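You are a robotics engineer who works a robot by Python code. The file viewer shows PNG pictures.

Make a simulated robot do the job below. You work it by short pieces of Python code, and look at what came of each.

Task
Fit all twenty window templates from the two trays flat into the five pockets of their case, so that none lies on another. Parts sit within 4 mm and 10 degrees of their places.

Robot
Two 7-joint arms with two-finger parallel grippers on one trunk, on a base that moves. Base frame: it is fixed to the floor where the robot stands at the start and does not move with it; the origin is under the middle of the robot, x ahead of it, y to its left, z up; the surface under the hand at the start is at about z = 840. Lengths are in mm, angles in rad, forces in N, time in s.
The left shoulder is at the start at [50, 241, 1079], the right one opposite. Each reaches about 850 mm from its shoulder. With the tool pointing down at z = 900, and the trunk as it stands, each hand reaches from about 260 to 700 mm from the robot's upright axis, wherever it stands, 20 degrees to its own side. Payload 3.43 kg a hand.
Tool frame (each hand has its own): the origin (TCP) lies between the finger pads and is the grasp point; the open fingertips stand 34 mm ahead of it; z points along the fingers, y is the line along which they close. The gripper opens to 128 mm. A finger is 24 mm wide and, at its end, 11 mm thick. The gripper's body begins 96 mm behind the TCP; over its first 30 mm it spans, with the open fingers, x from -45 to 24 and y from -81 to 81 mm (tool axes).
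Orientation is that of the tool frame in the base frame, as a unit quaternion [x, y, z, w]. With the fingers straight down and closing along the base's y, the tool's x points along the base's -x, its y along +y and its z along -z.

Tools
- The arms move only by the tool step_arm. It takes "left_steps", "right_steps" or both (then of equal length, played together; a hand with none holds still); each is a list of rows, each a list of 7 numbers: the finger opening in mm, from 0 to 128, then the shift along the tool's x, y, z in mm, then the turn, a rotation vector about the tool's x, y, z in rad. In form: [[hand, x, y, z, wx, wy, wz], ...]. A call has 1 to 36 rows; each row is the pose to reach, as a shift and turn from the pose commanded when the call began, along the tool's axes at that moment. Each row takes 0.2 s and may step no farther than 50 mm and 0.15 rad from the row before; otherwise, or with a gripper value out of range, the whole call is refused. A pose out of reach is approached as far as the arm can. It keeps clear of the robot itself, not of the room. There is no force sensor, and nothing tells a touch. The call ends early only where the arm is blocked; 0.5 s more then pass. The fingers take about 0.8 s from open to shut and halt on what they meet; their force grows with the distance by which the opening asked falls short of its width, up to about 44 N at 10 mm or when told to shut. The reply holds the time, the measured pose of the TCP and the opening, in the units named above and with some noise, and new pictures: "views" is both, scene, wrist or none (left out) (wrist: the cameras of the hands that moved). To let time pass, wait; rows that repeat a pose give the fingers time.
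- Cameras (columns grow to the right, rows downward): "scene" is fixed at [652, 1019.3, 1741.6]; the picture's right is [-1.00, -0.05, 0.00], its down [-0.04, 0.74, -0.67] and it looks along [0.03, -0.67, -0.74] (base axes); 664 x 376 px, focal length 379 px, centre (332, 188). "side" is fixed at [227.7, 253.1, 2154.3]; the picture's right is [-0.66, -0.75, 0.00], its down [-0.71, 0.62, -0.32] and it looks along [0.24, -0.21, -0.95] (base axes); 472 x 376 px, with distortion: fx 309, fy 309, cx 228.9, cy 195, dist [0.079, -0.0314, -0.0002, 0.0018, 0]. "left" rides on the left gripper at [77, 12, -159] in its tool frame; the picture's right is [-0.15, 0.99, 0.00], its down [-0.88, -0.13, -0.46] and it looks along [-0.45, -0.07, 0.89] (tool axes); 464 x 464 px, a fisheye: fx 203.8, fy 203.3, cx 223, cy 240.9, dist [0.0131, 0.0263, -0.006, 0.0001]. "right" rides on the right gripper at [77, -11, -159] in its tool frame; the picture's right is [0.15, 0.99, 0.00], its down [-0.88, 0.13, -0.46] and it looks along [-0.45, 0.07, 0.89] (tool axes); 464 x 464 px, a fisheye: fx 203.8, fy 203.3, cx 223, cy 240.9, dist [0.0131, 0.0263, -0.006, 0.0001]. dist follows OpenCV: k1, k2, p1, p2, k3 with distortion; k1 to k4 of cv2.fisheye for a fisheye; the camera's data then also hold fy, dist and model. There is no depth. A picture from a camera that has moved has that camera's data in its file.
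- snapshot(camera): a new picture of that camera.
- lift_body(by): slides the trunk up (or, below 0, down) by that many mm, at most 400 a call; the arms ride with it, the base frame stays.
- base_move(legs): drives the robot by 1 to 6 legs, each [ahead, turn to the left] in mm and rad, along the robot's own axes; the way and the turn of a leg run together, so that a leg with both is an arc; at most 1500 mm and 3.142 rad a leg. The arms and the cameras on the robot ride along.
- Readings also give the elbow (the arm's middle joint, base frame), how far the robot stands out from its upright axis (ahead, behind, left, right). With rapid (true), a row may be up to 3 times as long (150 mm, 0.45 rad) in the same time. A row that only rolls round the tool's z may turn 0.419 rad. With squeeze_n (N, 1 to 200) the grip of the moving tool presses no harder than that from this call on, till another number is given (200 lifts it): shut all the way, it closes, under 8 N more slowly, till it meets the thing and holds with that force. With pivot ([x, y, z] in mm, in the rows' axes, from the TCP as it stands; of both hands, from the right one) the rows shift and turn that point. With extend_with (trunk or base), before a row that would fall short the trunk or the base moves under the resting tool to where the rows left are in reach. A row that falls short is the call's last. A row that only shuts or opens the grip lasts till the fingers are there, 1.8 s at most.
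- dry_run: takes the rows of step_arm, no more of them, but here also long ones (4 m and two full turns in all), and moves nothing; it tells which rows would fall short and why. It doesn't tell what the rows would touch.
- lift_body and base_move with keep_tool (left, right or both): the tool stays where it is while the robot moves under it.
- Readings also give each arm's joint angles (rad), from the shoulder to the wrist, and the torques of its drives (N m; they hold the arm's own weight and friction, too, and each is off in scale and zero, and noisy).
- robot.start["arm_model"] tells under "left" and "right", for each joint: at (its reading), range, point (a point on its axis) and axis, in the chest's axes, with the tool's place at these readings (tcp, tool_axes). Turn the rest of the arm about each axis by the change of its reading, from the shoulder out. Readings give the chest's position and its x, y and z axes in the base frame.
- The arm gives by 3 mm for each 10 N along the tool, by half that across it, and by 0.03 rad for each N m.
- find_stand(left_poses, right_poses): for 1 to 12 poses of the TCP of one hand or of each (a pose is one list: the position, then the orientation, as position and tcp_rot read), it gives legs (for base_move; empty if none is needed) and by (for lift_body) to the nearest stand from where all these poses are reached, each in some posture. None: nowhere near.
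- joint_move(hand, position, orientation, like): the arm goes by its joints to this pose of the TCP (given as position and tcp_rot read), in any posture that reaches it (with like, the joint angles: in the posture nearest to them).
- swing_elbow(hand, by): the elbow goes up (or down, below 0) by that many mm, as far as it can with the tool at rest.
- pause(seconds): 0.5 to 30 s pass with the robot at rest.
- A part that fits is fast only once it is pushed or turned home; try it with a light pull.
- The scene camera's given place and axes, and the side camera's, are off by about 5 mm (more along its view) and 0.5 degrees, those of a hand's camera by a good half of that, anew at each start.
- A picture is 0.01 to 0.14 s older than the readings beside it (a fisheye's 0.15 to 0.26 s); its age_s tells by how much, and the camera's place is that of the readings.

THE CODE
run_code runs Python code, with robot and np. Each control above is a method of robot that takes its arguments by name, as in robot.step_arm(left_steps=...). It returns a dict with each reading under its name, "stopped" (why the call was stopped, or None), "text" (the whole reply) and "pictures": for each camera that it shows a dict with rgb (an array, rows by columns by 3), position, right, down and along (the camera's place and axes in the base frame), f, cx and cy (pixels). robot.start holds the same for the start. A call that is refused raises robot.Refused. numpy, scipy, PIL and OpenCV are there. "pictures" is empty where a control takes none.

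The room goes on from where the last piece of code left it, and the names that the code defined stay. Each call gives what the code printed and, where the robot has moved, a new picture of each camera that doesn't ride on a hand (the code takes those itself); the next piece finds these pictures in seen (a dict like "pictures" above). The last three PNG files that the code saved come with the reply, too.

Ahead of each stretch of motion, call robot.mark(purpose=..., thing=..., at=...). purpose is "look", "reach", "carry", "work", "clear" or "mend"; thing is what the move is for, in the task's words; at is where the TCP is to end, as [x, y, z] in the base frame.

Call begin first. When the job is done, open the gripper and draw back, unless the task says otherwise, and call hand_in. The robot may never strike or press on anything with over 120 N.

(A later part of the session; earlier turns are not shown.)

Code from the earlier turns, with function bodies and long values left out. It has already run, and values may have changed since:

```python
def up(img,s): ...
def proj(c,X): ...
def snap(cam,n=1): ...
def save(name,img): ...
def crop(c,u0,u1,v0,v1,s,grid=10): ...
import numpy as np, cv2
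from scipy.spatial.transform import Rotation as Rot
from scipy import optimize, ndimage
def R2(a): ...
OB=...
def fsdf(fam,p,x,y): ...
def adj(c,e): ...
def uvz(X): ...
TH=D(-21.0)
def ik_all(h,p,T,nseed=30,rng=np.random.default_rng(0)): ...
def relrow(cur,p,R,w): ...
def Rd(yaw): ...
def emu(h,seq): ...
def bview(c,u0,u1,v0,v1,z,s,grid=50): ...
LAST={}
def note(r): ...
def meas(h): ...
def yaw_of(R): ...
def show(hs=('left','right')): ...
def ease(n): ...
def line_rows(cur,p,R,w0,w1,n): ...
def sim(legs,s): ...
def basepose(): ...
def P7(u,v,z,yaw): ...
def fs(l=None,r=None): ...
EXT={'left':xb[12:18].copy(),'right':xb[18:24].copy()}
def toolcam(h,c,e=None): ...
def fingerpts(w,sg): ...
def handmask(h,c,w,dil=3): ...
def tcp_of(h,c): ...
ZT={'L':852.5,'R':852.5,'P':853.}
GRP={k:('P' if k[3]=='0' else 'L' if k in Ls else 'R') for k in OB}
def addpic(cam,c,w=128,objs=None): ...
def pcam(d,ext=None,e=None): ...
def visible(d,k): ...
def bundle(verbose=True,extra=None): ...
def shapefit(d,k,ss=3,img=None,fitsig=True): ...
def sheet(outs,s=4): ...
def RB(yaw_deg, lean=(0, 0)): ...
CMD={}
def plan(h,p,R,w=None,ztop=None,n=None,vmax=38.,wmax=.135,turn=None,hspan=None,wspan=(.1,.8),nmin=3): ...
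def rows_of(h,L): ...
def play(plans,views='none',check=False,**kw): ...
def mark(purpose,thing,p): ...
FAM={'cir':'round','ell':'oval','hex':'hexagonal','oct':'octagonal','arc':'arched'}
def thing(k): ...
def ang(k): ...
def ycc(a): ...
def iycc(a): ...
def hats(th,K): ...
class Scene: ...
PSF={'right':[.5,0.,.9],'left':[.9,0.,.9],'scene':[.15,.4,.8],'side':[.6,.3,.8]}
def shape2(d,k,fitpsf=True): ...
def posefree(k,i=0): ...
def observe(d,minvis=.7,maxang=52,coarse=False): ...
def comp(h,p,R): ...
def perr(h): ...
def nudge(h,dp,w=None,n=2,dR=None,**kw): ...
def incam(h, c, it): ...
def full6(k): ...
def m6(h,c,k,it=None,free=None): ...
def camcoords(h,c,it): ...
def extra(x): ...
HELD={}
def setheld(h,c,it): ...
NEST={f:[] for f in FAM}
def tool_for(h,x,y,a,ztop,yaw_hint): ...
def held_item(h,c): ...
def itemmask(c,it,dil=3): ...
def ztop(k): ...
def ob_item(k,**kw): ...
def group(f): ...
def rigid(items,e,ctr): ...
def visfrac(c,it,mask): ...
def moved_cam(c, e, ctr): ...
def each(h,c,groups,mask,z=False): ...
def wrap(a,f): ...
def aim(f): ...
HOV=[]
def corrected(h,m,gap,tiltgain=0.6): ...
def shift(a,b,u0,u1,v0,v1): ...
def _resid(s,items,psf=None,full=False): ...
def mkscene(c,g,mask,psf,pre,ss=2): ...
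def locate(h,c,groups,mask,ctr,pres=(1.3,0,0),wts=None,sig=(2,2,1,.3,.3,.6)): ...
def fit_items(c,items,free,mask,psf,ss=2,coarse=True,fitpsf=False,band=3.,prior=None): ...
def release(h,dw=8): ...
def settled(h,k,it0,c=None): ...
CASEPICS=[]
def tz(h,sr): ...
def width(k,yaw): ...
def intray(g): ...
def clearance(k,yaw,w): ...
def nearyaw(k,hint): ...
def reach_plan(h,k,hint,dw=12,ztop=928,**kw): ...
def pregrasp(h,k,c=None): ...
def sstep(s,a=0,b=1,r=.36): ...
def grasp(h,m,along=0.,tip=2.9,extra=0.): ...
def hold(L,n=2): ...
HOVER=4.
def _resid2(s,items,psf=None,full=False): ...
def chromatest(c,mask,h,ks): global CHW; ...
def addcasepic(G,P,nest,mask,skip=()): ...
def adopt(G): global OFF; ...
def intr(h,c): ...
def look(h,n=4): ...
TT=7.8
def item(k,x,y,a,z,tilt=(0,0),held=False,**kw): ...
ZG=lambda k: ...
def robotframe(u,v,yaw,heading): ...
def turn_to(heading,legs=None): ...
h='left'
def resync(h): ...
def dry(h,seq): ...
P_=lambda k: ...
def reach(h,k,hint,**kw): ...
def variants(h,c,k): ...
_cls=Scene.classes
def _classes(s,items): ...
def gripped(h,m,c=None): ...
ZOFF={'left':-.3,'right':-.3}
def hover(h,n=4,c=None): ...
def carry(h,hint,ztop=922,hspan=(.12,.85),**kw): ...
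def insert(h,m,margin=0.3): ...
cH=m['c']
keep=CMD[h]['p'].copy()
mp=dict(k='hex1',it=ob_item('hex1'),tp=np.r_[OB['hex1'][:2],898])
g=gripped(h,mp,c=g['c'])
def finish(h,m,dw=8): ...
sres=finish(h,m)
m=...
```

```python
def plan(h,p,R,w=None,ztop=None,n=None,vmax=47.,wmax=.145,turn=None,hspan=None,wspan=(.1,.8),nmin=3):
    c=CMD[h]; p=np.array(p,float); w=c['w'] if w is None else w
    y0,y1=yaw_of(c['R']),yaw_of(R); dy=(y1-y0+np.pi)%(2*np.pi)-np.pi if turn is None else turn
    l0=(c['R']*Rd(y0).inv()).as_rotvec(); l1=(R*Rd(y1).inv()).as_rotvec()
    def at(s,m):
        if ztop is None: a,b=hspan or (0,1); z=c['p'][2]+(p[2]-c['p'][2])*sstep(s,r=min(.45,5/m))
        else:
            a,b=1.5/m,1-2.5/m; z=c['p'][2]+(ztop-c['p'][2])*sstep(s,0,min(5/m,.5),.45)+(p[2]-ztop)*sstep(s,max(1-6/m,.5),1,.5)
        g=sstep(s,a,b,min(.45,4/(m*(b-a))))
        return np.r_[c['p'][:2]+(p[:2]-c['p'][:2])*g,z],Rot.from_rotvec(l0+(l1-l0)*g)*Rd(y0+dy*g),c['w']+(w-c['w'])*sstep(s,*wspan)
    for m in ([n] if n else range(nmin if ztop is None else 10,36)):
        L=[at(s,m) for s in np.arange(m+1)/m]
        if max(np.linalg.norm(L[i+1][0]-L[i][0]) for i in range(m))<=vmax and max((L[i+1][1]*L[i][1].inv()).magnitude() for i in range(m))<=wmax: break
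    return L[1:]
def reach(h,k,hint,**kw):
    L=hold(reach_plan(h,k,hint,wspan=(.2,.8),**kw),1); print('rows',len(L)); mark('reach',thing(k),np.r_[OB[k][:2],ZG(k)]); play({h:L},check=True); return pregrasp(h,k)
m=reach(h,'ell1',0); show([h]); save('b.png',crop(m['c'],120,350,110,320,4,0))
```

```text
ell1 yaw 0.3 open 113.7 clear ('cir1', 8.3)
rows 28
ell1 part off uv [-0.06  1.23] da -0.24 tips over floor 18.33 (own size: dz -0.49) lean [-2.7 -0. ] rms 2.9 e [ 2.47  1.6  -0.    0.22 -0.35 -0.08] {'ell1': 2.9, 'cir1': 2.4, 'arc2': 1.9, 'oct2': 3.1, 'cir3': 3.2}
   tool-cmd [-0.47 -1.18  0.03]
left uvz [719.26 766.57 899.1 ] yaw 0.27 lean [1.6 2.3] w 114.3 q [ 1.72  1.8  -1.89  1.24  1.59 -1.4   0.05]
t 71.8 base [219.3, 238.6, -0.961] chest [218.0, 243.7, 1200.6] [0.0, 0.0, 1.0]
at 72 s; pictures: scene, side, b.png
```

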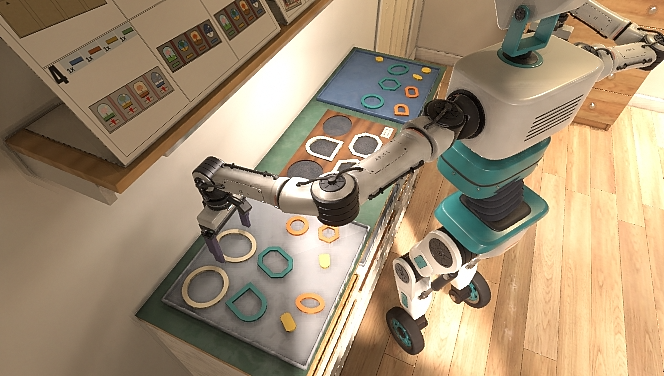

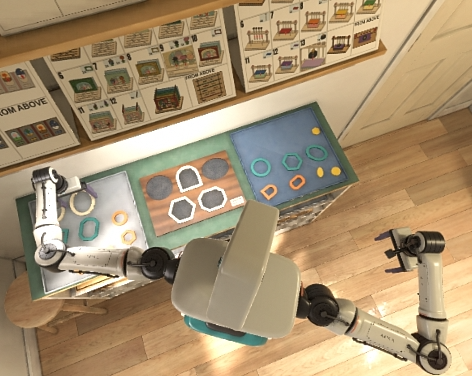

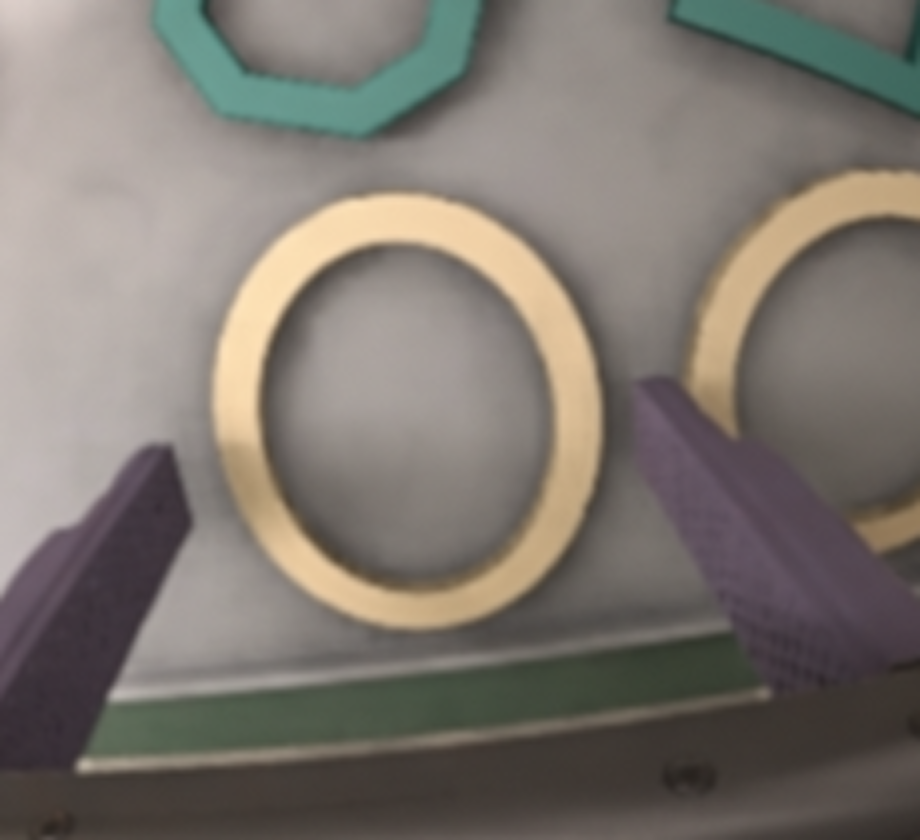

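```python
SQ=22
def grasp(h,m,along=0.,tip=3.5,gain=.8,shift=(0,0)):
    k=m['k']; c=CMD[h]; it=m['it']
    off=m['off']*gain+along*np.array([np.cos(it['a']),np.sin(it['a'])])+np.array(shift)
    tipnow=0.65*m['tip']+0.35*(c['p'][2]-34-ZT[GRP[k]]+TT)
    p=c['p']+np.r_[off,tip-tipnow]; R=Rot.from_rotvec([0,0,m['da']])*c['R']
    play({h:plan(h,p,R,n=4,hspan=(0,.6))+[(p,R,0.)]},squeeze_n=SQ); return gripped(h,m)
g=grasp(h,m)
out=HELD[h]['p'][2]+TT-34
if 1<out<5.5 and LAST[h+'_width']>95:
    m=carry(h,-90); show([h]); save('a.png',crop(m['c'],30,430,20,320,3,0))
```

```text
ell1 held: opening 101.0 expected 101.7 in tool [-0.42  0.1  29.22] stands out 3.02 (own 3.28 tray 2.52 reading 3.22 cmd 3.18) rms 2.6 4
yaw -90.0 rows 22
ell1 off uv [-0.6 -0.9] da -0.13 gap 2.63 tilt [3.4 4.3] | moved in hand [-0.08  0.14] free fit dz 1.54 tilt [ 33. -14.] rms 3.8
   target moved [0. 0.] 0.00 cam e [ 0.94  0.07 -1.19 -0.61  0.3   0.32] {'hex0': 3.0, 'oct0': 5.3, 'arc0': 4.7} tool-cmd [-0.65 -1.07 -1.37] [ 9.1 -0.1 -3.3]
left uvz [668.1  176.02 893.6 ] yaw -90.03 lean [-4.9  3.4] w 101.0 q [ 1.57  0.61 -1.81  1.43  1.61 -1.34 -0.16]
t 78.5 base [219.3, 238.6, -0.961] chest [218.7, 243.8, 1203.9] [0.0, -0.0001, 1.0]
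at 79 s; pictures: scene, side, a.png
```

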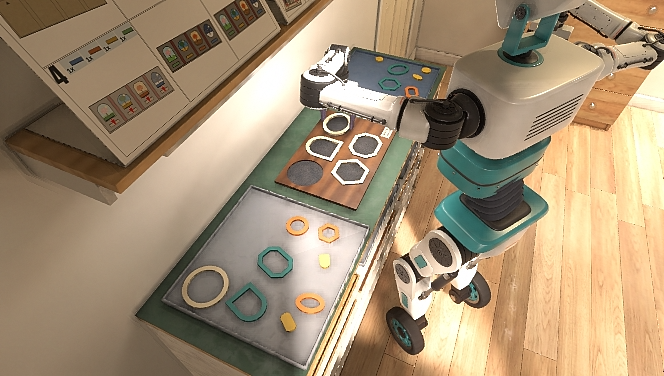

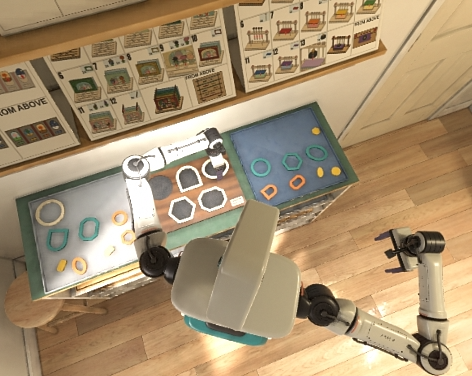

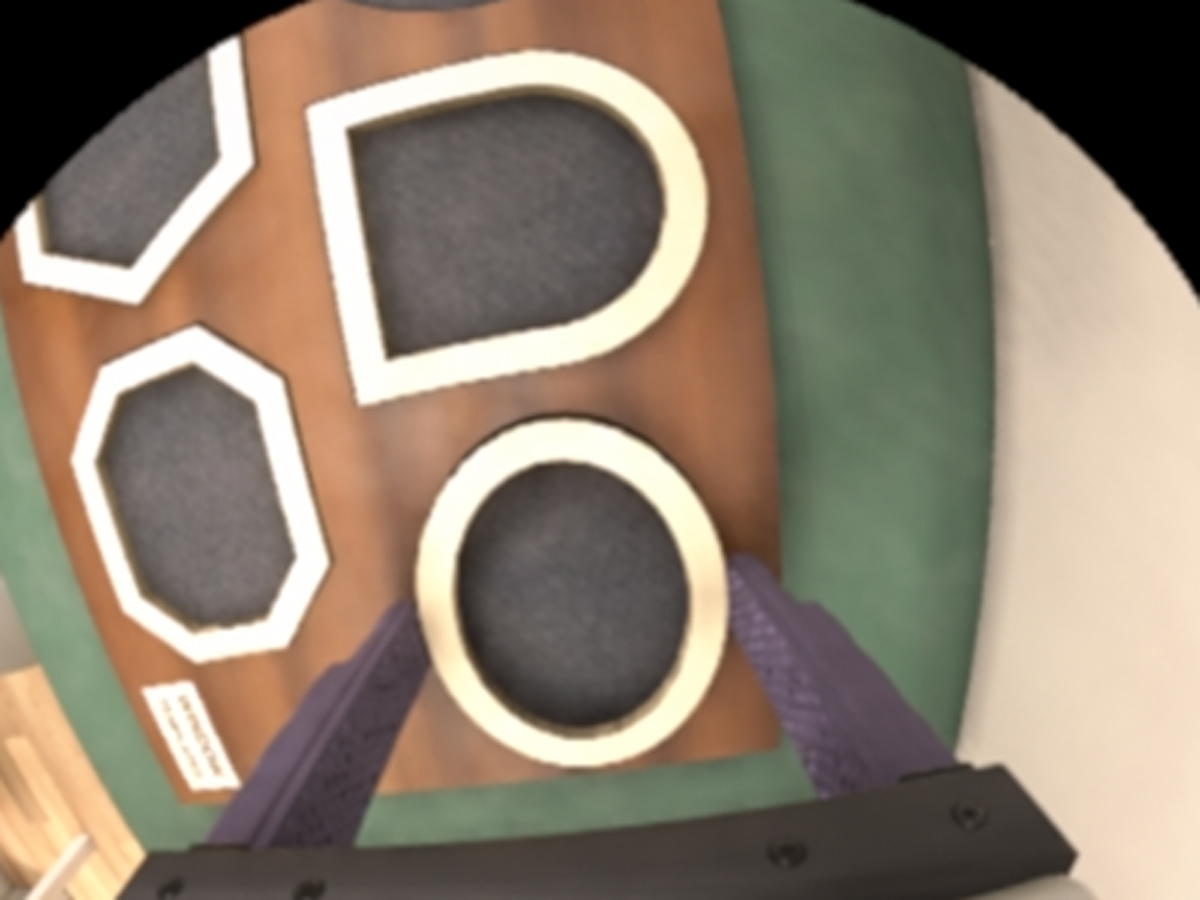

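```python
def profile_cmp(h,c1,c2):
    """radial position of the top face's edges in two pictures, at the near and far ends"""
    hi=held_item(h,c1); cc=adj(c1,EXT[h]); yaw=yaw_of(c1['tR']); out=[]
    for sg in(-1,1):
        u=sg*np.array([np.cos(yaw),np.sin(yaw)]); n=np.array([-u[1],u[0]]); rr=np.arange(0,75,.1)
        row=[]
        for c in(c1,c2):
            pr=0
            for o in np.linspace(-6,6,7):
                uv=proj(cc,np.c_[np.array([hi['x'],hi['y']])+rr[:,None]*u+o*n,np.full(len(rr),hi['z'])])
                pr=pr+ndimage.map_coordinates(c['rgb'][...,0],[uv[:,1],uv[:,0]],order=3)
            gp=np.gradient(pr); q=np.array([0.,0]); loc=(rr[:,None]*u)@R2(hi['a']); f=fsdf(hi['k'][:3],hi['p'],loc[:,0],loc[:,1])
            row.append([rr[np.argmax(np.abs(gp)*(np.abs(f+d)<2))] for d in(hi['d0'],hi['d1']) if d is not None])
        out.append(np.array(row[1])-np.array(row[0]))
    print('edge shifts near (outer, inner)',out[0],'far',out[1])
profile_cmp(h,g['c'],m['c'])
A=g['c']['rgb'][150:295,150:290]; B=m['c']['rgb'][150:295,150:290]
save('b.png',up(np.clip(np.stack([A[...,0],B[...,0],B[...,0]],-1),0,255).astype(np.uint8),6))
```

```text
edge shifts near (outer, inner) [ 0.6 -0.2] far [ 0.3 -0.2]
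at 79 s; pictures: b.png
```

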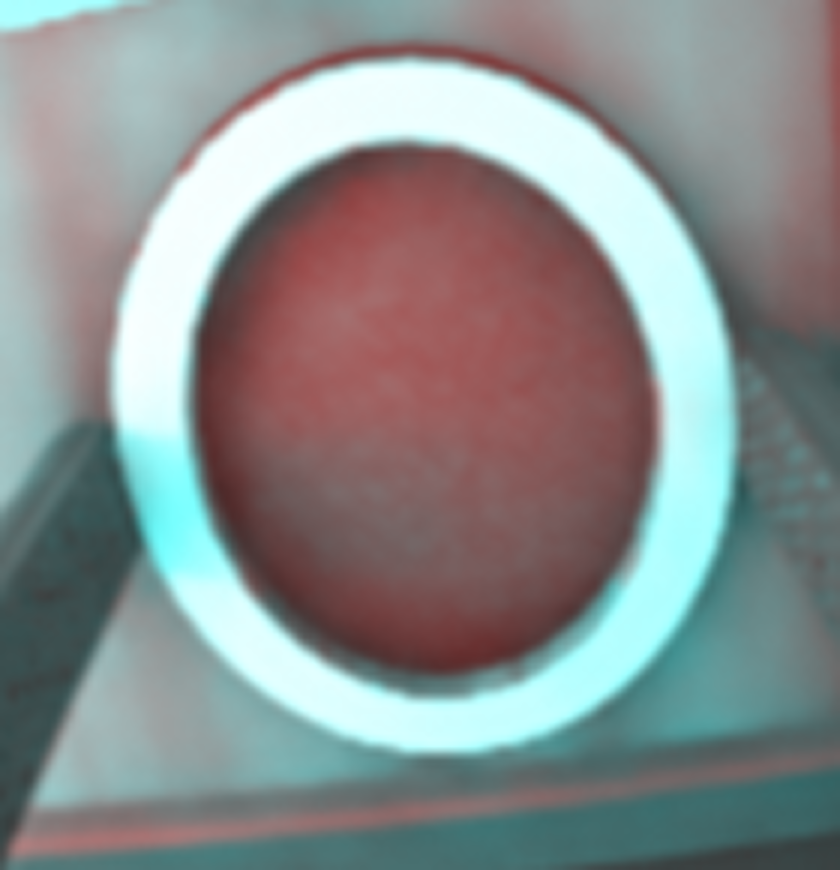

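```python
def corrected(h,m,gap,tiltgain=0.,gain=.8):
    c=CMD[h]; dR=Rot.from_rotvec([-tiltgain*m['tilt'][0],-tiltgain*m['tilt'][1],-m['da']*gain*.8])
    arm=c['R'].apply(HELD[h]['p'])
    return c['p']+np.r_[-m['off']*gain,gap-m['gap']]+arm-dR.apply(arm),dR*c['R']
m=insert(h,m,0.1); save('a.png',crop(m['c'],120,350,130,320,4,0))
```

```text
ell1 off uv [-0.24  0.3 ] da -0.03 gap -3.45 tilt [3.2 5. ] | moved in hand [-0.09  0.15] free fit dz 0.57 tilt [22. -9.] rms 3.8
   target moved [0. 0.] 0.00 cam e [ 2.41 -0.82  0.85 -0.54  0.17  0.21] {'hex0': 3.0, 'oct0': 4.6, 'arc0': 4.2} tool-cmd [-0.76 -0.56 -1.9 ] [ 8.9  0.7 -3.7]
   tips over rim -0.43
at 80 s; pictures: scene, side, a.png
```

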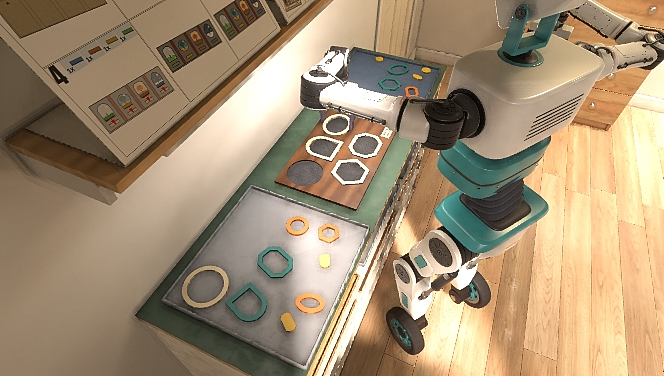

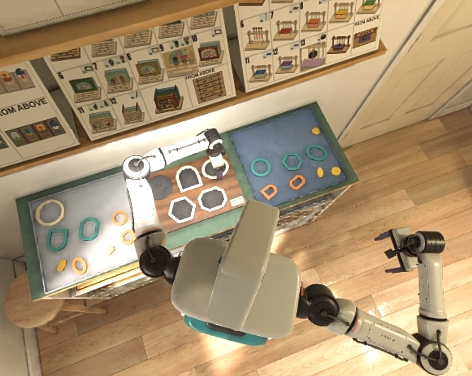

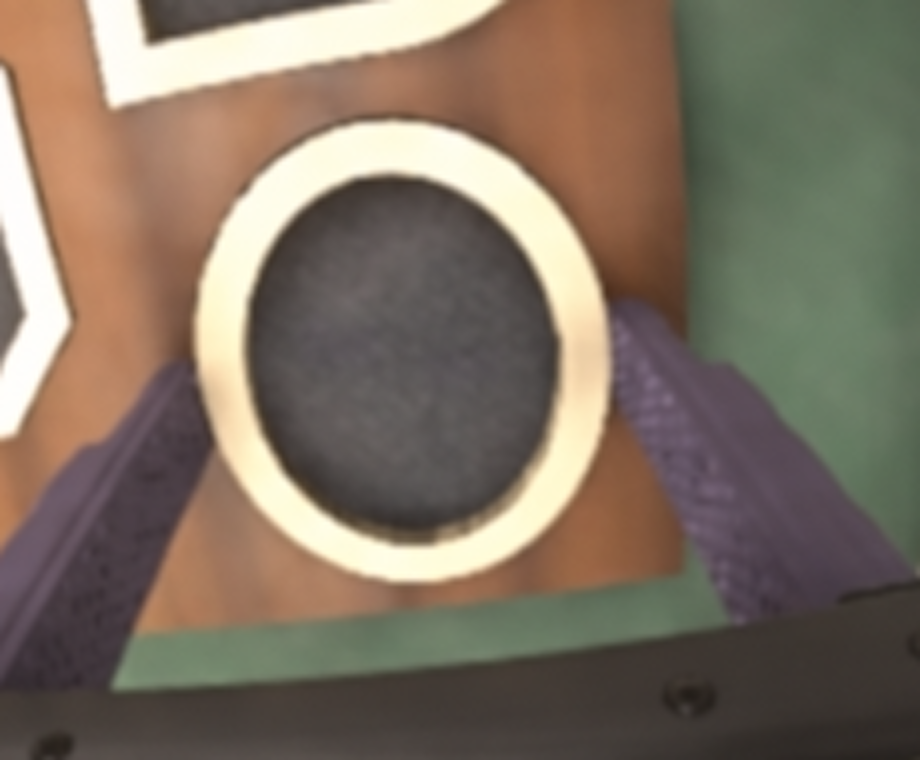

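```python
sres=finish(h,m); save('a.png',crop(sres['c'],120,350,130,320,4,0))
print([(y,clearance('cir1',y,126)) for y in(-60,-50,-40,-30,30,45)])
if sres['ok']:
    m=reach(h,'cir1',-45,dw=11,ztop=922); show([h]); save('b.png',crop(m['c'],120,350,110,320,4,0))
```

```text
ell1 lies: off pocket uv [ 1.37 -0.74] da 4.20 dz -0.60 tilt [33.9 77.2] rms 4.6 {'hex0': 2.9, 'oct0': 4.3, 'arc0': 4.2}
[(-60, ('rim', 3.0)), (-50, ('rim', 8.7)), (-40, ('rim', 6.4)), (-30, ('rim', 0.7)), (30, ('rim', 0.7)), (45, ('rim', 10.0))]
at 81 s; pictures: scene, side, a.png
```

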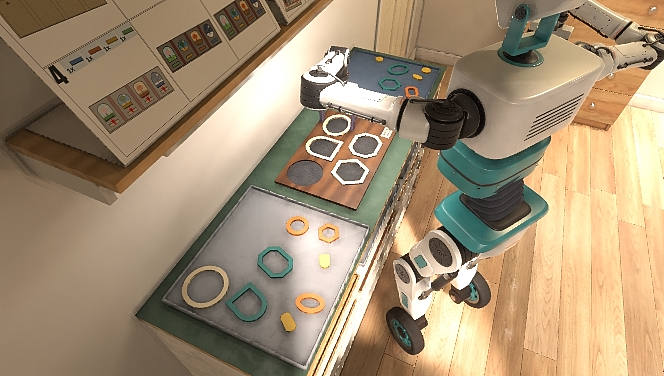

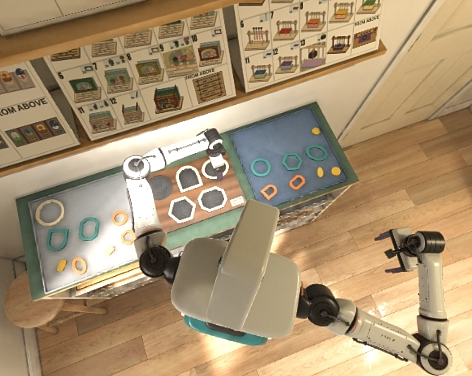

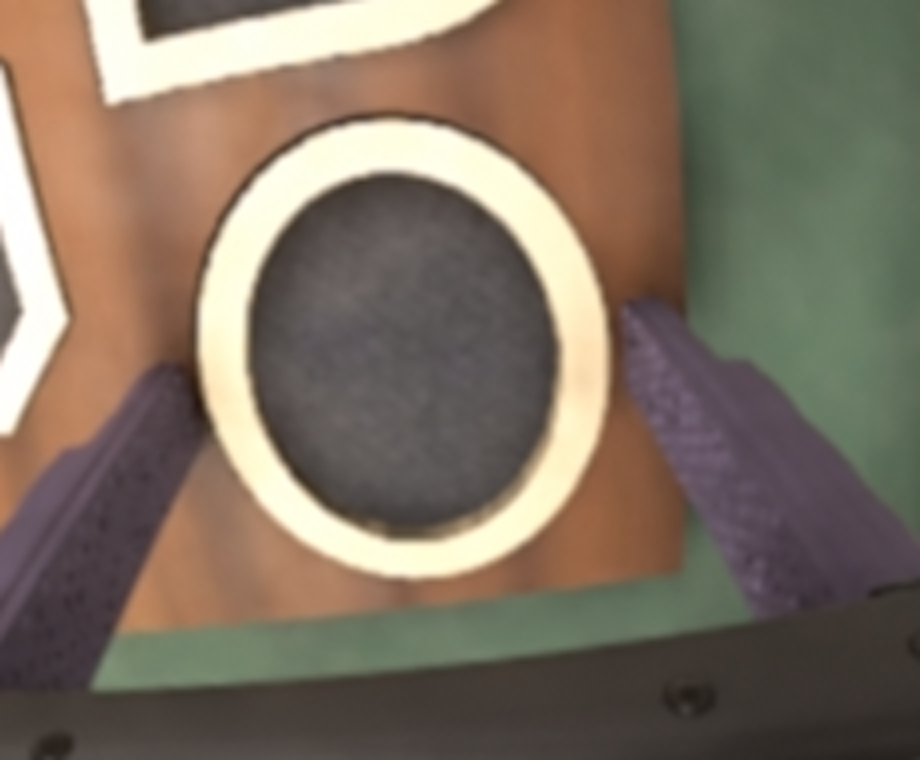

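```python
def seatcheck(h,k,cr,mk,ndir=6):
    f=k[:3]; g=[ob_item(f+'0')]+[ob_item(j) for j in NEST[f][:NEST[f].index(k)+1]]; i=len(g)-1
    dd=[(i,'d0')]+([(i,'d1')] if k[3]!='4' else [])
    o=fit_items(cr,g,posefree(k,i)+[(i,'z')],mk,PSF[h]); it=o['items'][i]
    print(k,'level fit: off',((np.array([it['x'],it['y']])-OB[f+'0'][:2])@R2(TH)).round(2),'da %.2f dz %.2f rms %.2f'%(np.degrees(wrap(it['a']-OB[f+'0'][2],f)),it['z']-ztop(k),o['rms']))
    return o
o=seatcheck(h,'ell1',sres['cr'],handmask(h,sres['c'],sres['c']['w']))
print((OB['ell1'][:2]-OB['ell0'][:2])@R2(TH),np.degrees(OB['ell1'][2]-OB['ell0'][2]))
sc=adj(snap('scene',6),EXT['scene']); save('a.png',crop(sc,265,410,95,220,8,0))
for kk in('ell1','arc1','oct1','hex1'):
    mk_=np.ones(sc['rgb'].shape[:2],bool); o=seatcheck('scene',kk,sc,mk_)
```

```text
ell1 level fit: off [ 0.23 -0.69] da 0.52 dz -0.69 rms 4.85
[ 0.28 -0.46] 0.45280039266914396
ell1 level fit: off [-4.19 11.73] da 1.72 dz 11.53 rms 15.60
arc1 level fit: off [-0.3   0.87] da -0.20 dz 2.51 rms 12.01
oct1 level fit: off [-1.04  5.63] da 0.10 dz 6.59 rms 15.02
hex1 level fit: off [-0.23  1.43] da -0.08 dz 3.24 rms 11.15
at 81 s; pictures: a.png
```

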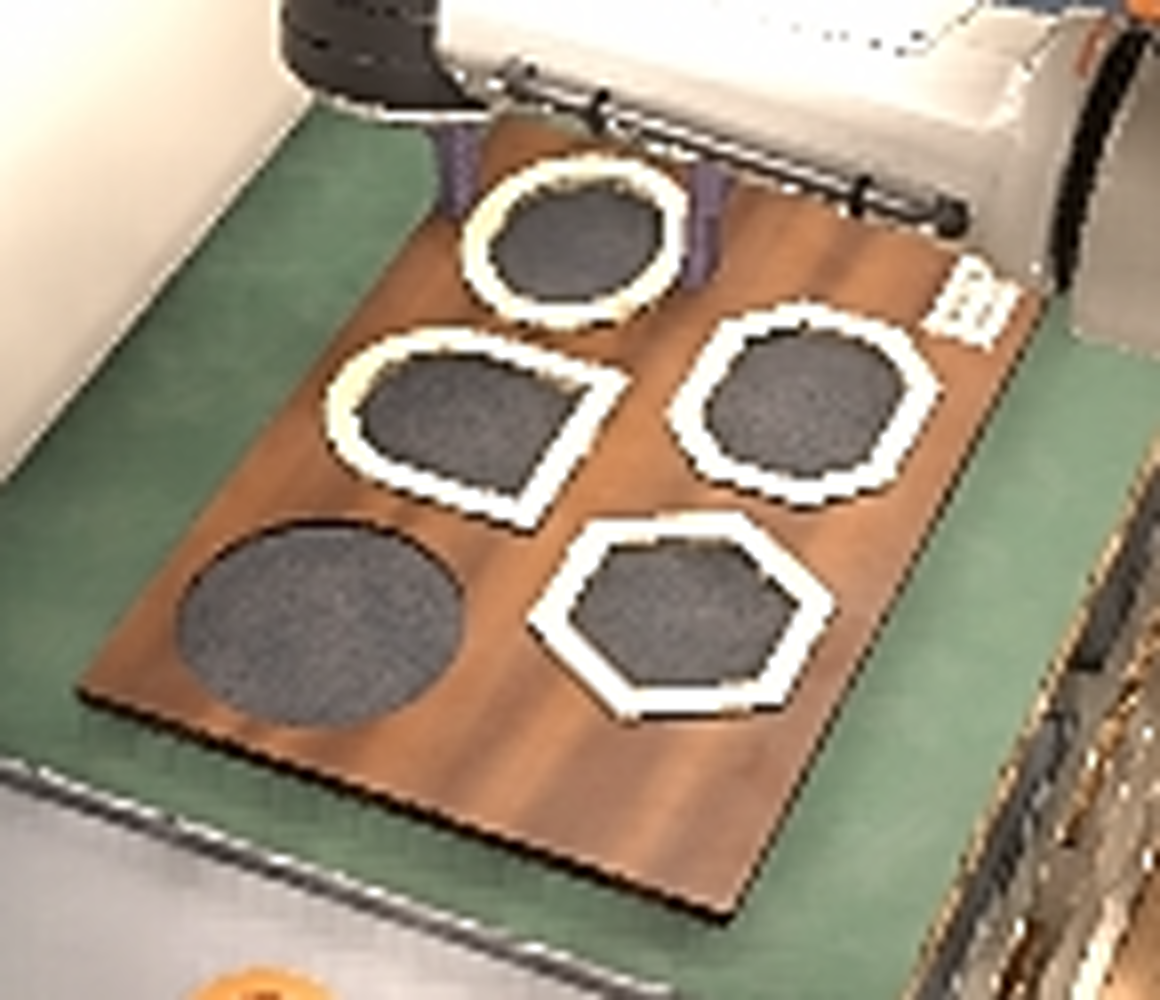

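```python
def settled(h,k,it0,c=None):
    c=c or look(h); f=k[:3]; mk=handmask(h,c,c['w']); cc=adj(c,EXT[h])
    OB[k]=np.array([it0['x'],it0['y'],OB[f+'0'][2]+wrap(it0['a']-OB[f+'0'][2],f)])
    if k not in NEST[f]: NEST[f].append(k)
    ctr=np.r_[OB[f+'0'][:2],ZT['P']]; gs=[group(g) for g in FAM if g!=f]
    if len(NEST[f])>1: gs.append(group(f)[:-1])
    cr,e,sd,used=locate(h,cc,gs,mk&itemmask(cc,ob_item(k),2),ctr)
    g=group(f); i=len(g)-1; fr=posefree(k,i); pr={}
    if i>1: n0=len(fr); fr=fr+posefree(k,i-1); pr={j:.5 for j in range(n0,len(fr))}
    o=fit_items(cr,g,fr,mk,PSF[h],prior=pr); g=o['items']
    for it in g[max(i-1,1):]: OB[it['k']]=np.array([it['x'],it['y'],it['a']])
    oz=fit_items(cr,g,posefree(k,i)+[(i,'z')],mk,PSF[h],coarse=False); it=oz['items'][i]; q=OB[g[i-1]['k']]
    print(k,'lies: off pocket uv',((OB[k][:2]-OB[f+'0'][:2])@R2(TH)).round(2),'da %.2f'%np.degrees(wrap(OB[k][2]-OB[f+'0'][2],f)),'| off its neighbour',((OB[k][:2]-q[:2])@R2(TH)).round(2),'dz %.2f'%(it['z']-ztop(k)),'rms %.1f'%o['rms'],used)
    CASEPICS.append(dict(h=h,c=c,cr=cr,mask=mk,nest={g:list(v) for g,v in NEST.items()}))
    return dict(c=c,cr=cr,it=it,img=o['img'],rms=o['rms'])
m=reach(h,'cir1',-47,dw=11,ztop=922); show([h]); save('b.png',crop(m['c'],120,350,110,320,4,0))
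```

```text
cir1 yaw -47.0 open 126.4 clear ('rim', 10.7)
rows 25
cir1 part off uv [0.16 1.36] da 0.00 tips over floor 18.55 (own size: dz 0.30) lean [-5.2  7. ] rms 3.6 e [ 1.39  1.16  0.16 -0.17 -0.32  0.2 ] {'cir1': 3.6, 'arc2': 3.0, 'oct2': 2.8, 'ell3': 5.0, 'oct4': 4.1}
   tool-cmd [-0.64 -1.16  0.25]
left uvz [716.92 899.89 898.8 ] yaw -46.83 lean [-3.5  2.8] w 125.0 q [ 1.57  1.58 -2.04  0.46  1.99 -1.37 -1.38]
t 85.6 base [219.3, 238.6, -0.961] chest [217.7, 241.7, 1197.4] [0.0, 0.0, 1.0]
at 86 s; pictures: scene, side, b.png
```

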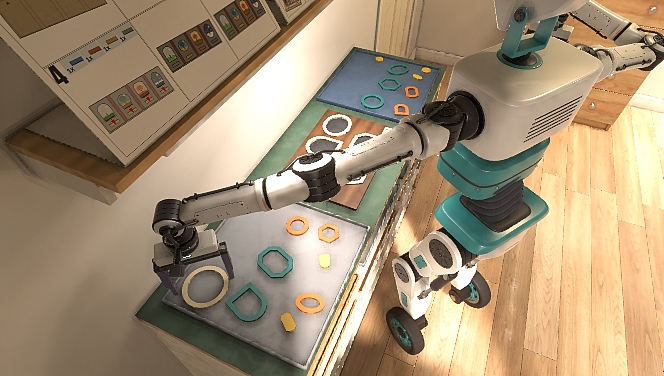

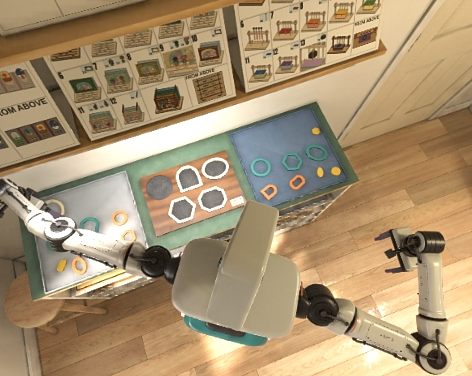

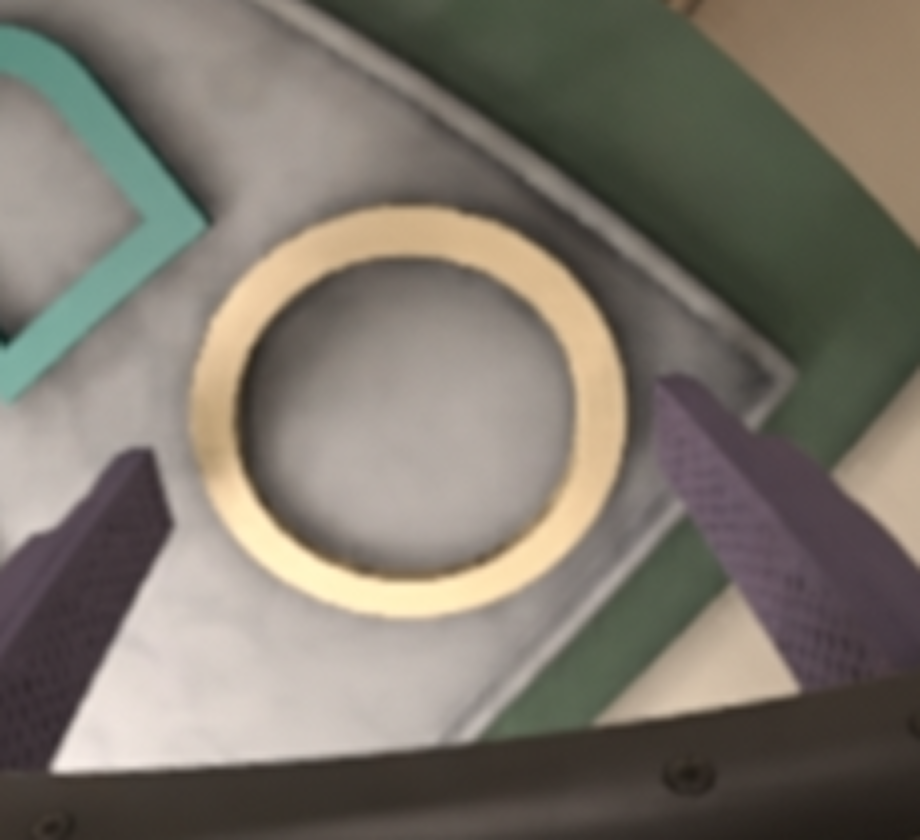

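```python
def okgrip(h):
    out=HELD[h]['p'][2]+TT-34; k=HELD[h]['k']; return .5<out<5.3 and abs(LAST[h+'_width']-width(k,np.degrees(yaw_of(CMD[h]['R'])-TH)))<3
g=grasp(h,m)
if okgrip(h):
    m=carry(h,20,ztop=918); show([h]); profile_cmp(h,g['c'],m['c']); save('a.png',crop(m['c'],30,430,20,320,3,0))
```

```text
cir1 held: opening 114.6 expected 115.4 in tool [ 0.44  0.3  29.67] stands out 3.47 (own 3.05 tray 4.07 reading 4.22 cmd 3.04) rms 3.2 4
yaw 20.0 rows 19
cir1 off uv [-0.74 -1.86] da 0.00 gap 3.20 tilt [ 8.1 -4.9] | moved in hand [-0.06  0.03] free fit dz 1.36 tilt [ 4. 22.] rms 3.6
   target moved [0. 0.] 0.00 cam e [ 1.96  1.02  0.46 -0.33 -0.18  0.07] {'ell0': 4.6, 'hex0': 3.6, 'oct0': 2.6, 'arc0': 5.5} tool-cmd [-0.66 -2.11 -0.8 ] [ 8.   1.4 -1.4]
left uvz [667.27 439.63 895.1 ] yaw 19.97 lean [-0.2  6.3] w 114.6 q [ 1.53  1.41 -1.76  1.92  1.49 -1.36  1.45]
t 91.7 base [219.3, 238.6, -0.961] chest [218.3, 242.6, 1201.0] [0.0, 0.0, 1.0]
edge shifts near (outer, inner) [ 0.2 -0.2] far [0.1 0. ]
at 92 s; pictures: scene, side, a.png
```

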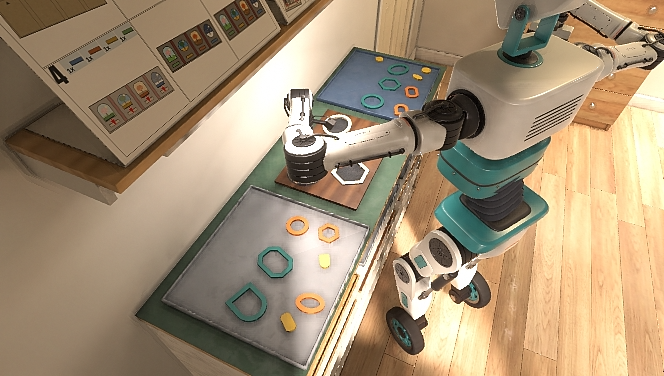

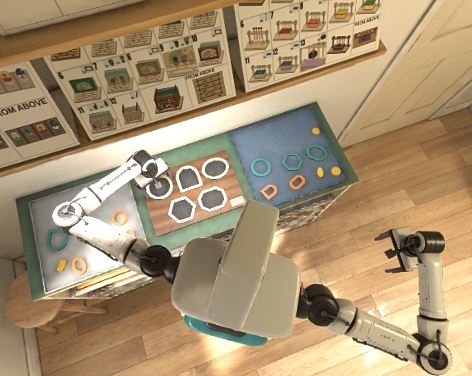

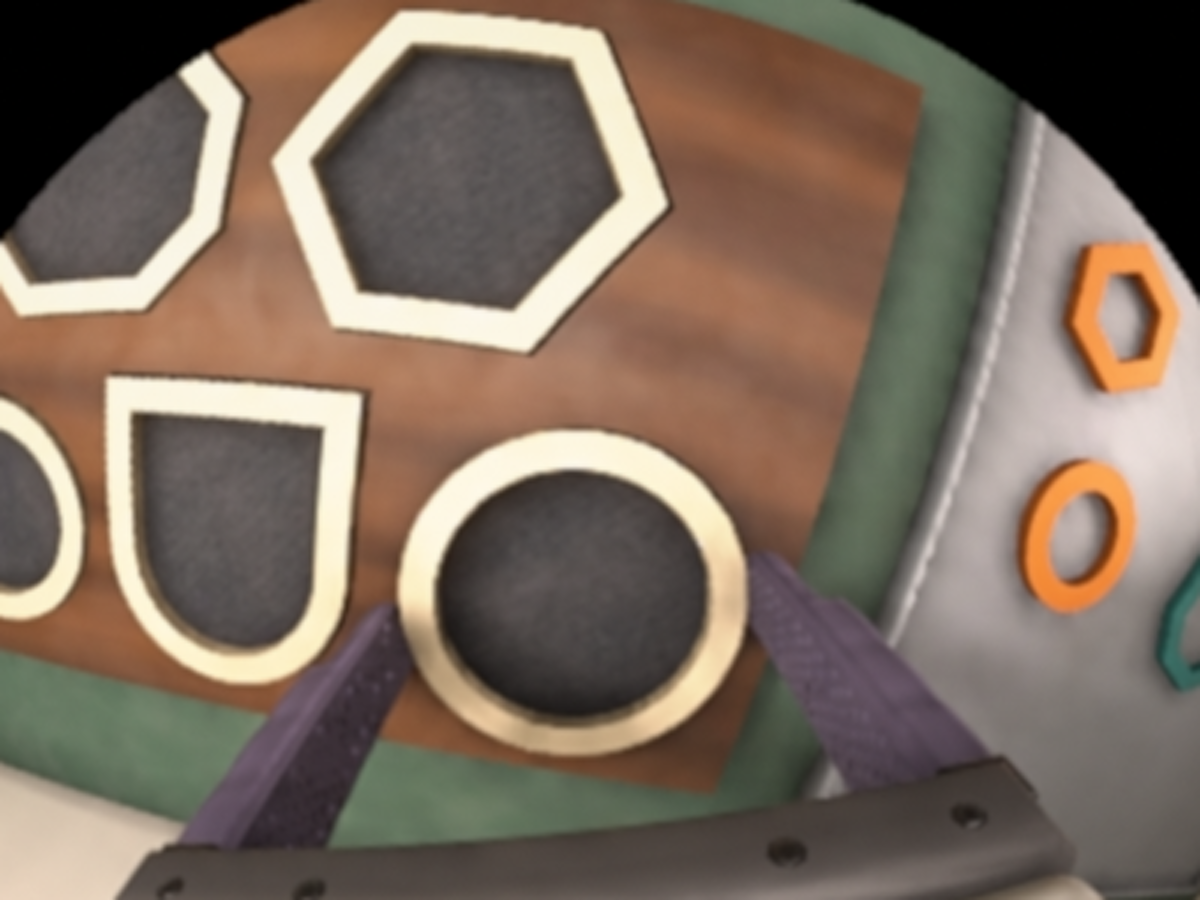

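```python
m=insert(h,m,0.1); save('a.png',crop(m['c'],120,350,130,320,4,0))
```

```text
cir1 off uv [ 0.49 -0.27] da 0.00 gap -3.31 tilt [ 8.  -4.6] | moved in hand [-0.04  0.03] free fit dz 1.27 tilt [ 2. 21.] rms 3.6
   target moved [0. 0.] 0.00 cam e [ 0.81  1.58  0.49 -0.24 -0.12 -0.01] {'ell0': 4.7, 'hex0': 3.7, 'oct0': 2.6, 'arc0': 5.8} tool-cmd [ 0.01 -2.   -0.74] [ 7.9  1.8 -1.8]
   tips over rim 0.16
at 93 s; pictures: scene, side, a.png
```

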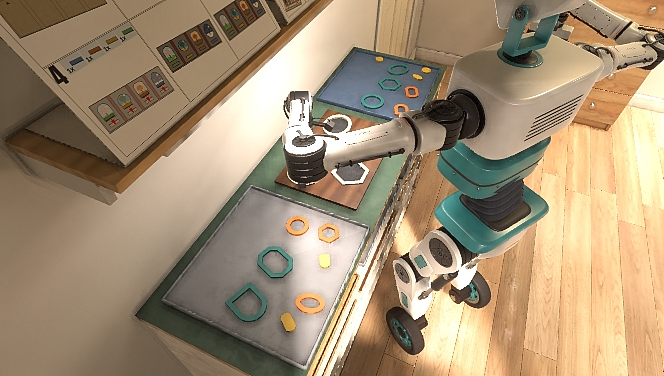

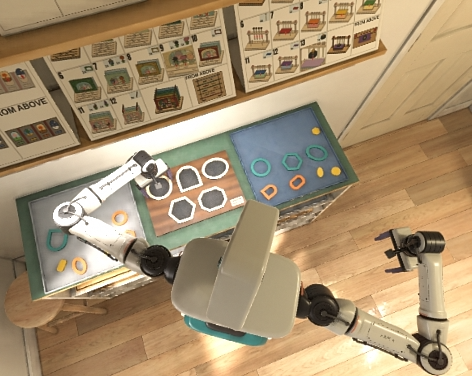

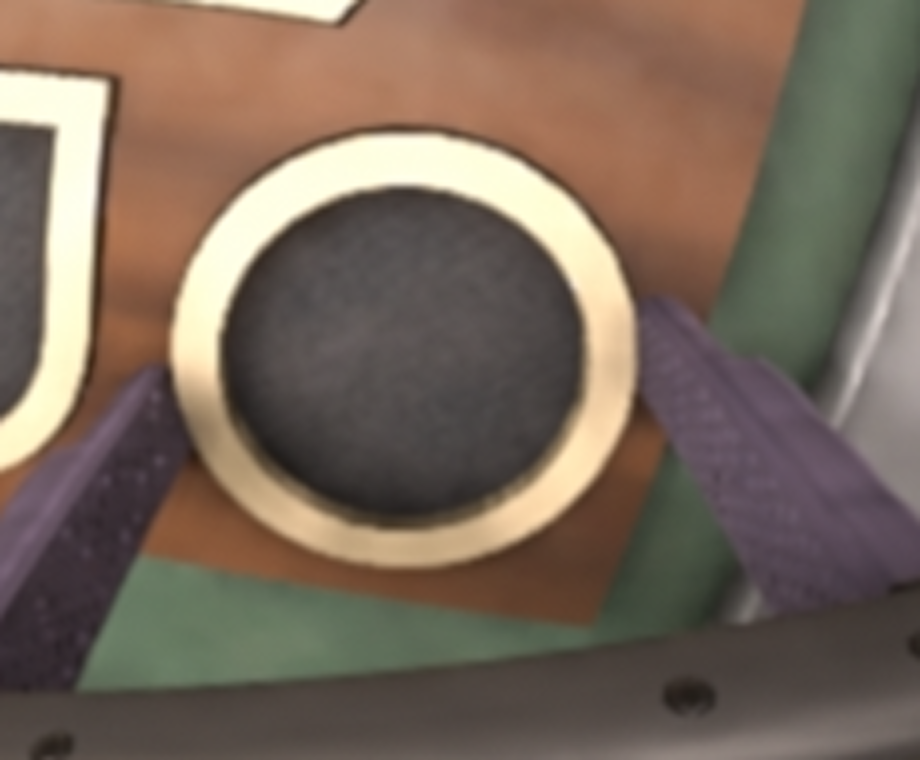

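```python
sres=finish(h,m); save('a.png',crop(sres['c'],120,350,130,320,4,0))
if sres['ok']:
    m=reach(h,'oct2',-20,ztop=922)
    if np.hypot(*m['off'])<3.5 and abs(m['tip']-18.3)<2:
        g=grasp(h,m)
        if okgrip(h):
            m=carry(h,-90); show([h]); profile_cmp(h,g['c'],m['c']); save('b.png',crop(m['c'],30,430,20,320,3,0)); save('c.png',sheet([m['img']],3))
```

```text
cir1 lies: off pocket uv [ 0.56 -0.28] da 0.00 | off its neighbour [ 0.56 -0.28] dz 0.77 rms 4.8 {'ell0': 4.5, 'hex0': 3.5, 'oct0': 2.5, 'arc0': 5.4}
oct2 yaw -19.5 open 88.4 clear ('arc2', 28.0)
rows 17
oct2 part off uv [0.77 1.01] da 0.10 tips over floor 17.96 (own size: dz -0.30) lean [-1.6  2.1] rms 2.8 e [ 1.41  0.87 -0.45 -0.23 -0.05 -0.16] {'arc2': 1.5, 'oct2': 2.8, 'cir3': 1.5, 'hex3': 3.6, 'ell3': 3.7, 'arc4': 5.8, 'oct4': 4.1}
   tool-cmd [-1.2  -0.62 -0.34]
oct2 held: opening 75.6 expected 76.4 in tool [ 0.18  0.26 29.67] stands out 3.47 (own 3.65 tray 3.63 reading 2.56 cmd 3.42) rms 2.6 6
yaw -89.9 rows 21
oct2 off uv [-1.05 -0.86] da -0.24 gap 3.02 tilt [5.  5.6] | moved in hand [-0.11  0.12] free fit dz -0.34 tilt [ 9. -0.] rms 4.3
   target moved [-0.05  0.22] 0.09 cam e [ 1.77 -0.99 -0.48 -0.38 -0.56  0.17] {'cir0': 4.6, 'ell0': 4.7, 'hex0': 3.3, 'oct0': 4.7, 'arc0': 4.5} tool-cmd [-1.01 -0.74 -0.98] [9.4 4.1 1.7]
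left uvz [534.4  237.17 896.  ] yaw -89.78 lean [-2.2  3.9] w 75.3 q [ 1.53  0.81 -1.75  2.06  1.45 -1.4   0.29]
t 104.0 base [219.2, 238.6, -0.961] chest [219.2, 243.7, 1199.8] [0.0, 0.0, 1.0]
edge shifts near (outer, inner) [1.2 0.6] far [-0.2  0. ]
at 104 s; pictures: scene, side, a.png, b.png, c.png
```

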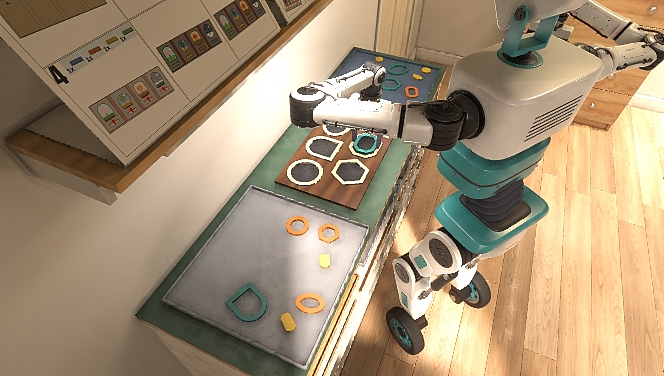

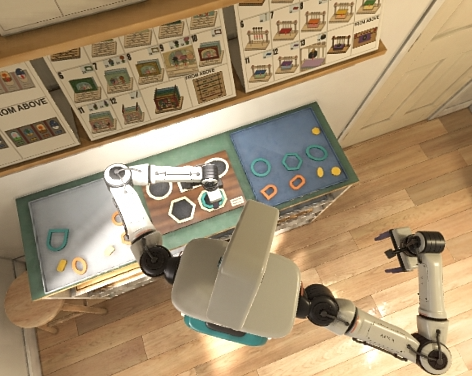

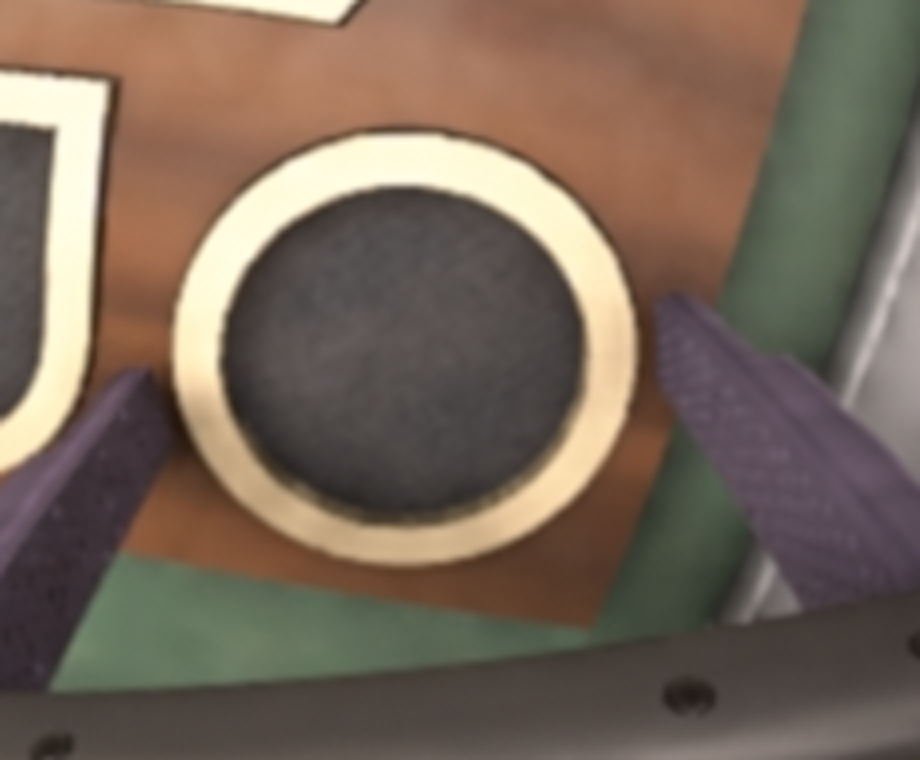

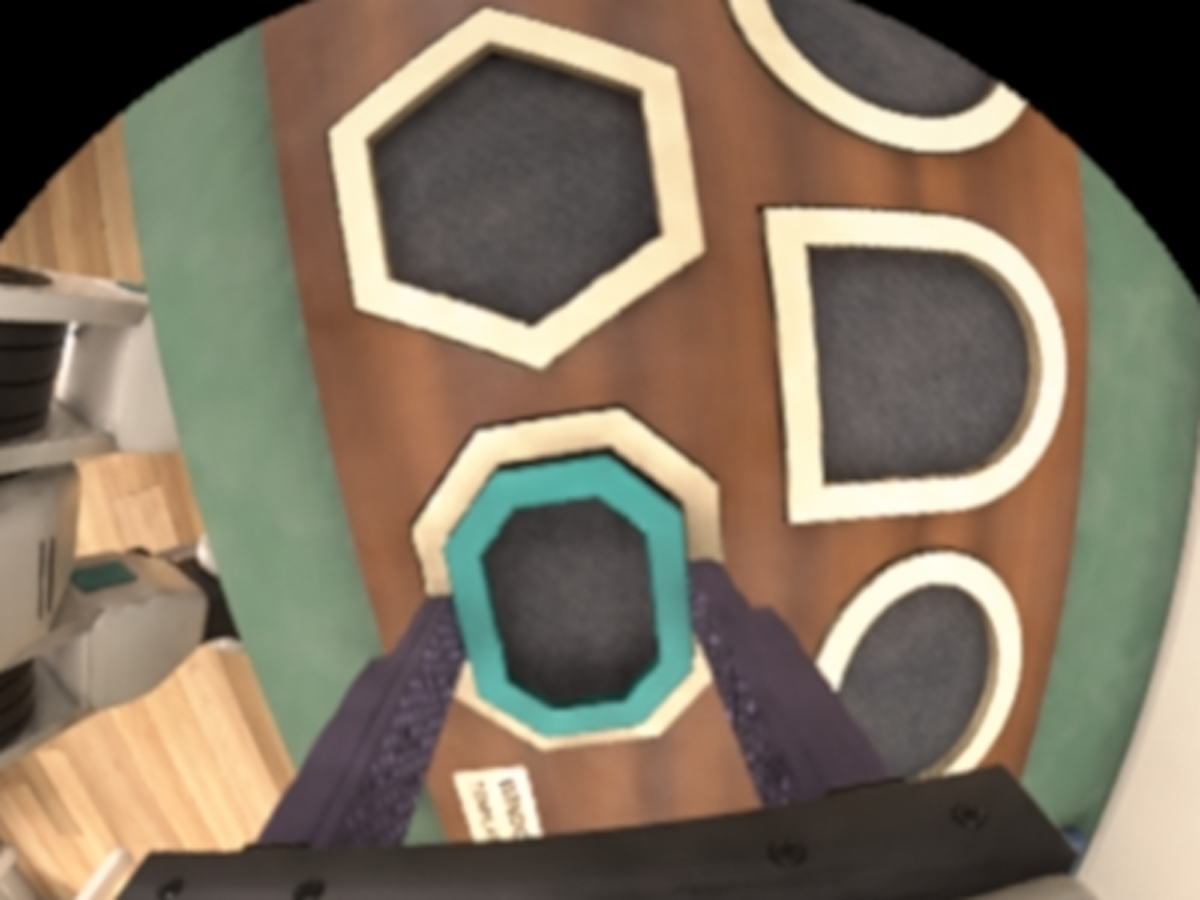

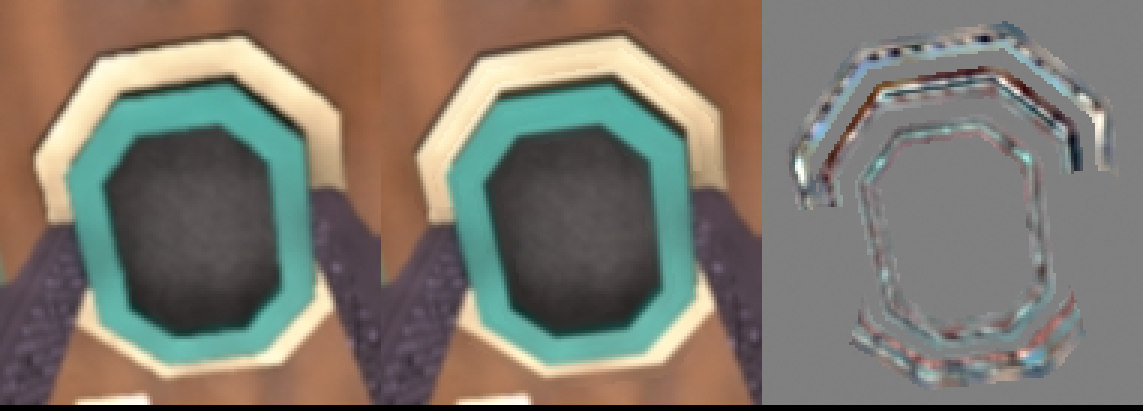

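```python
m=insert(h,m,0.6); save('a.png',crop(m['c'],120,350,130,320,4,0))
```

```text
oct2 off uv [ 0.39 -0.26] da -0.12 gap -3.13 tilt [5.2 5.3] | moved in hand [-0.12  0.1 ] free fit dz -0.90 tilt [ 1. -0.] rms 3.5
   target moved [-0.05  0.14] -0.06 cam e [ 1.09  0.67  0.05 -0.28 -0.08 -0.05] {'cir0': 4.2, 'ell0': 4.3, 'hex0': 3.0, 'oct0': 3.3, 'arc0': 4.3} tool-cmd [-0.39 -0.91 -1.24] [ 9.6  3.8 -0.3]
   tips over rim 0.34
at 105 s; pictures: scene, side, a.png
```

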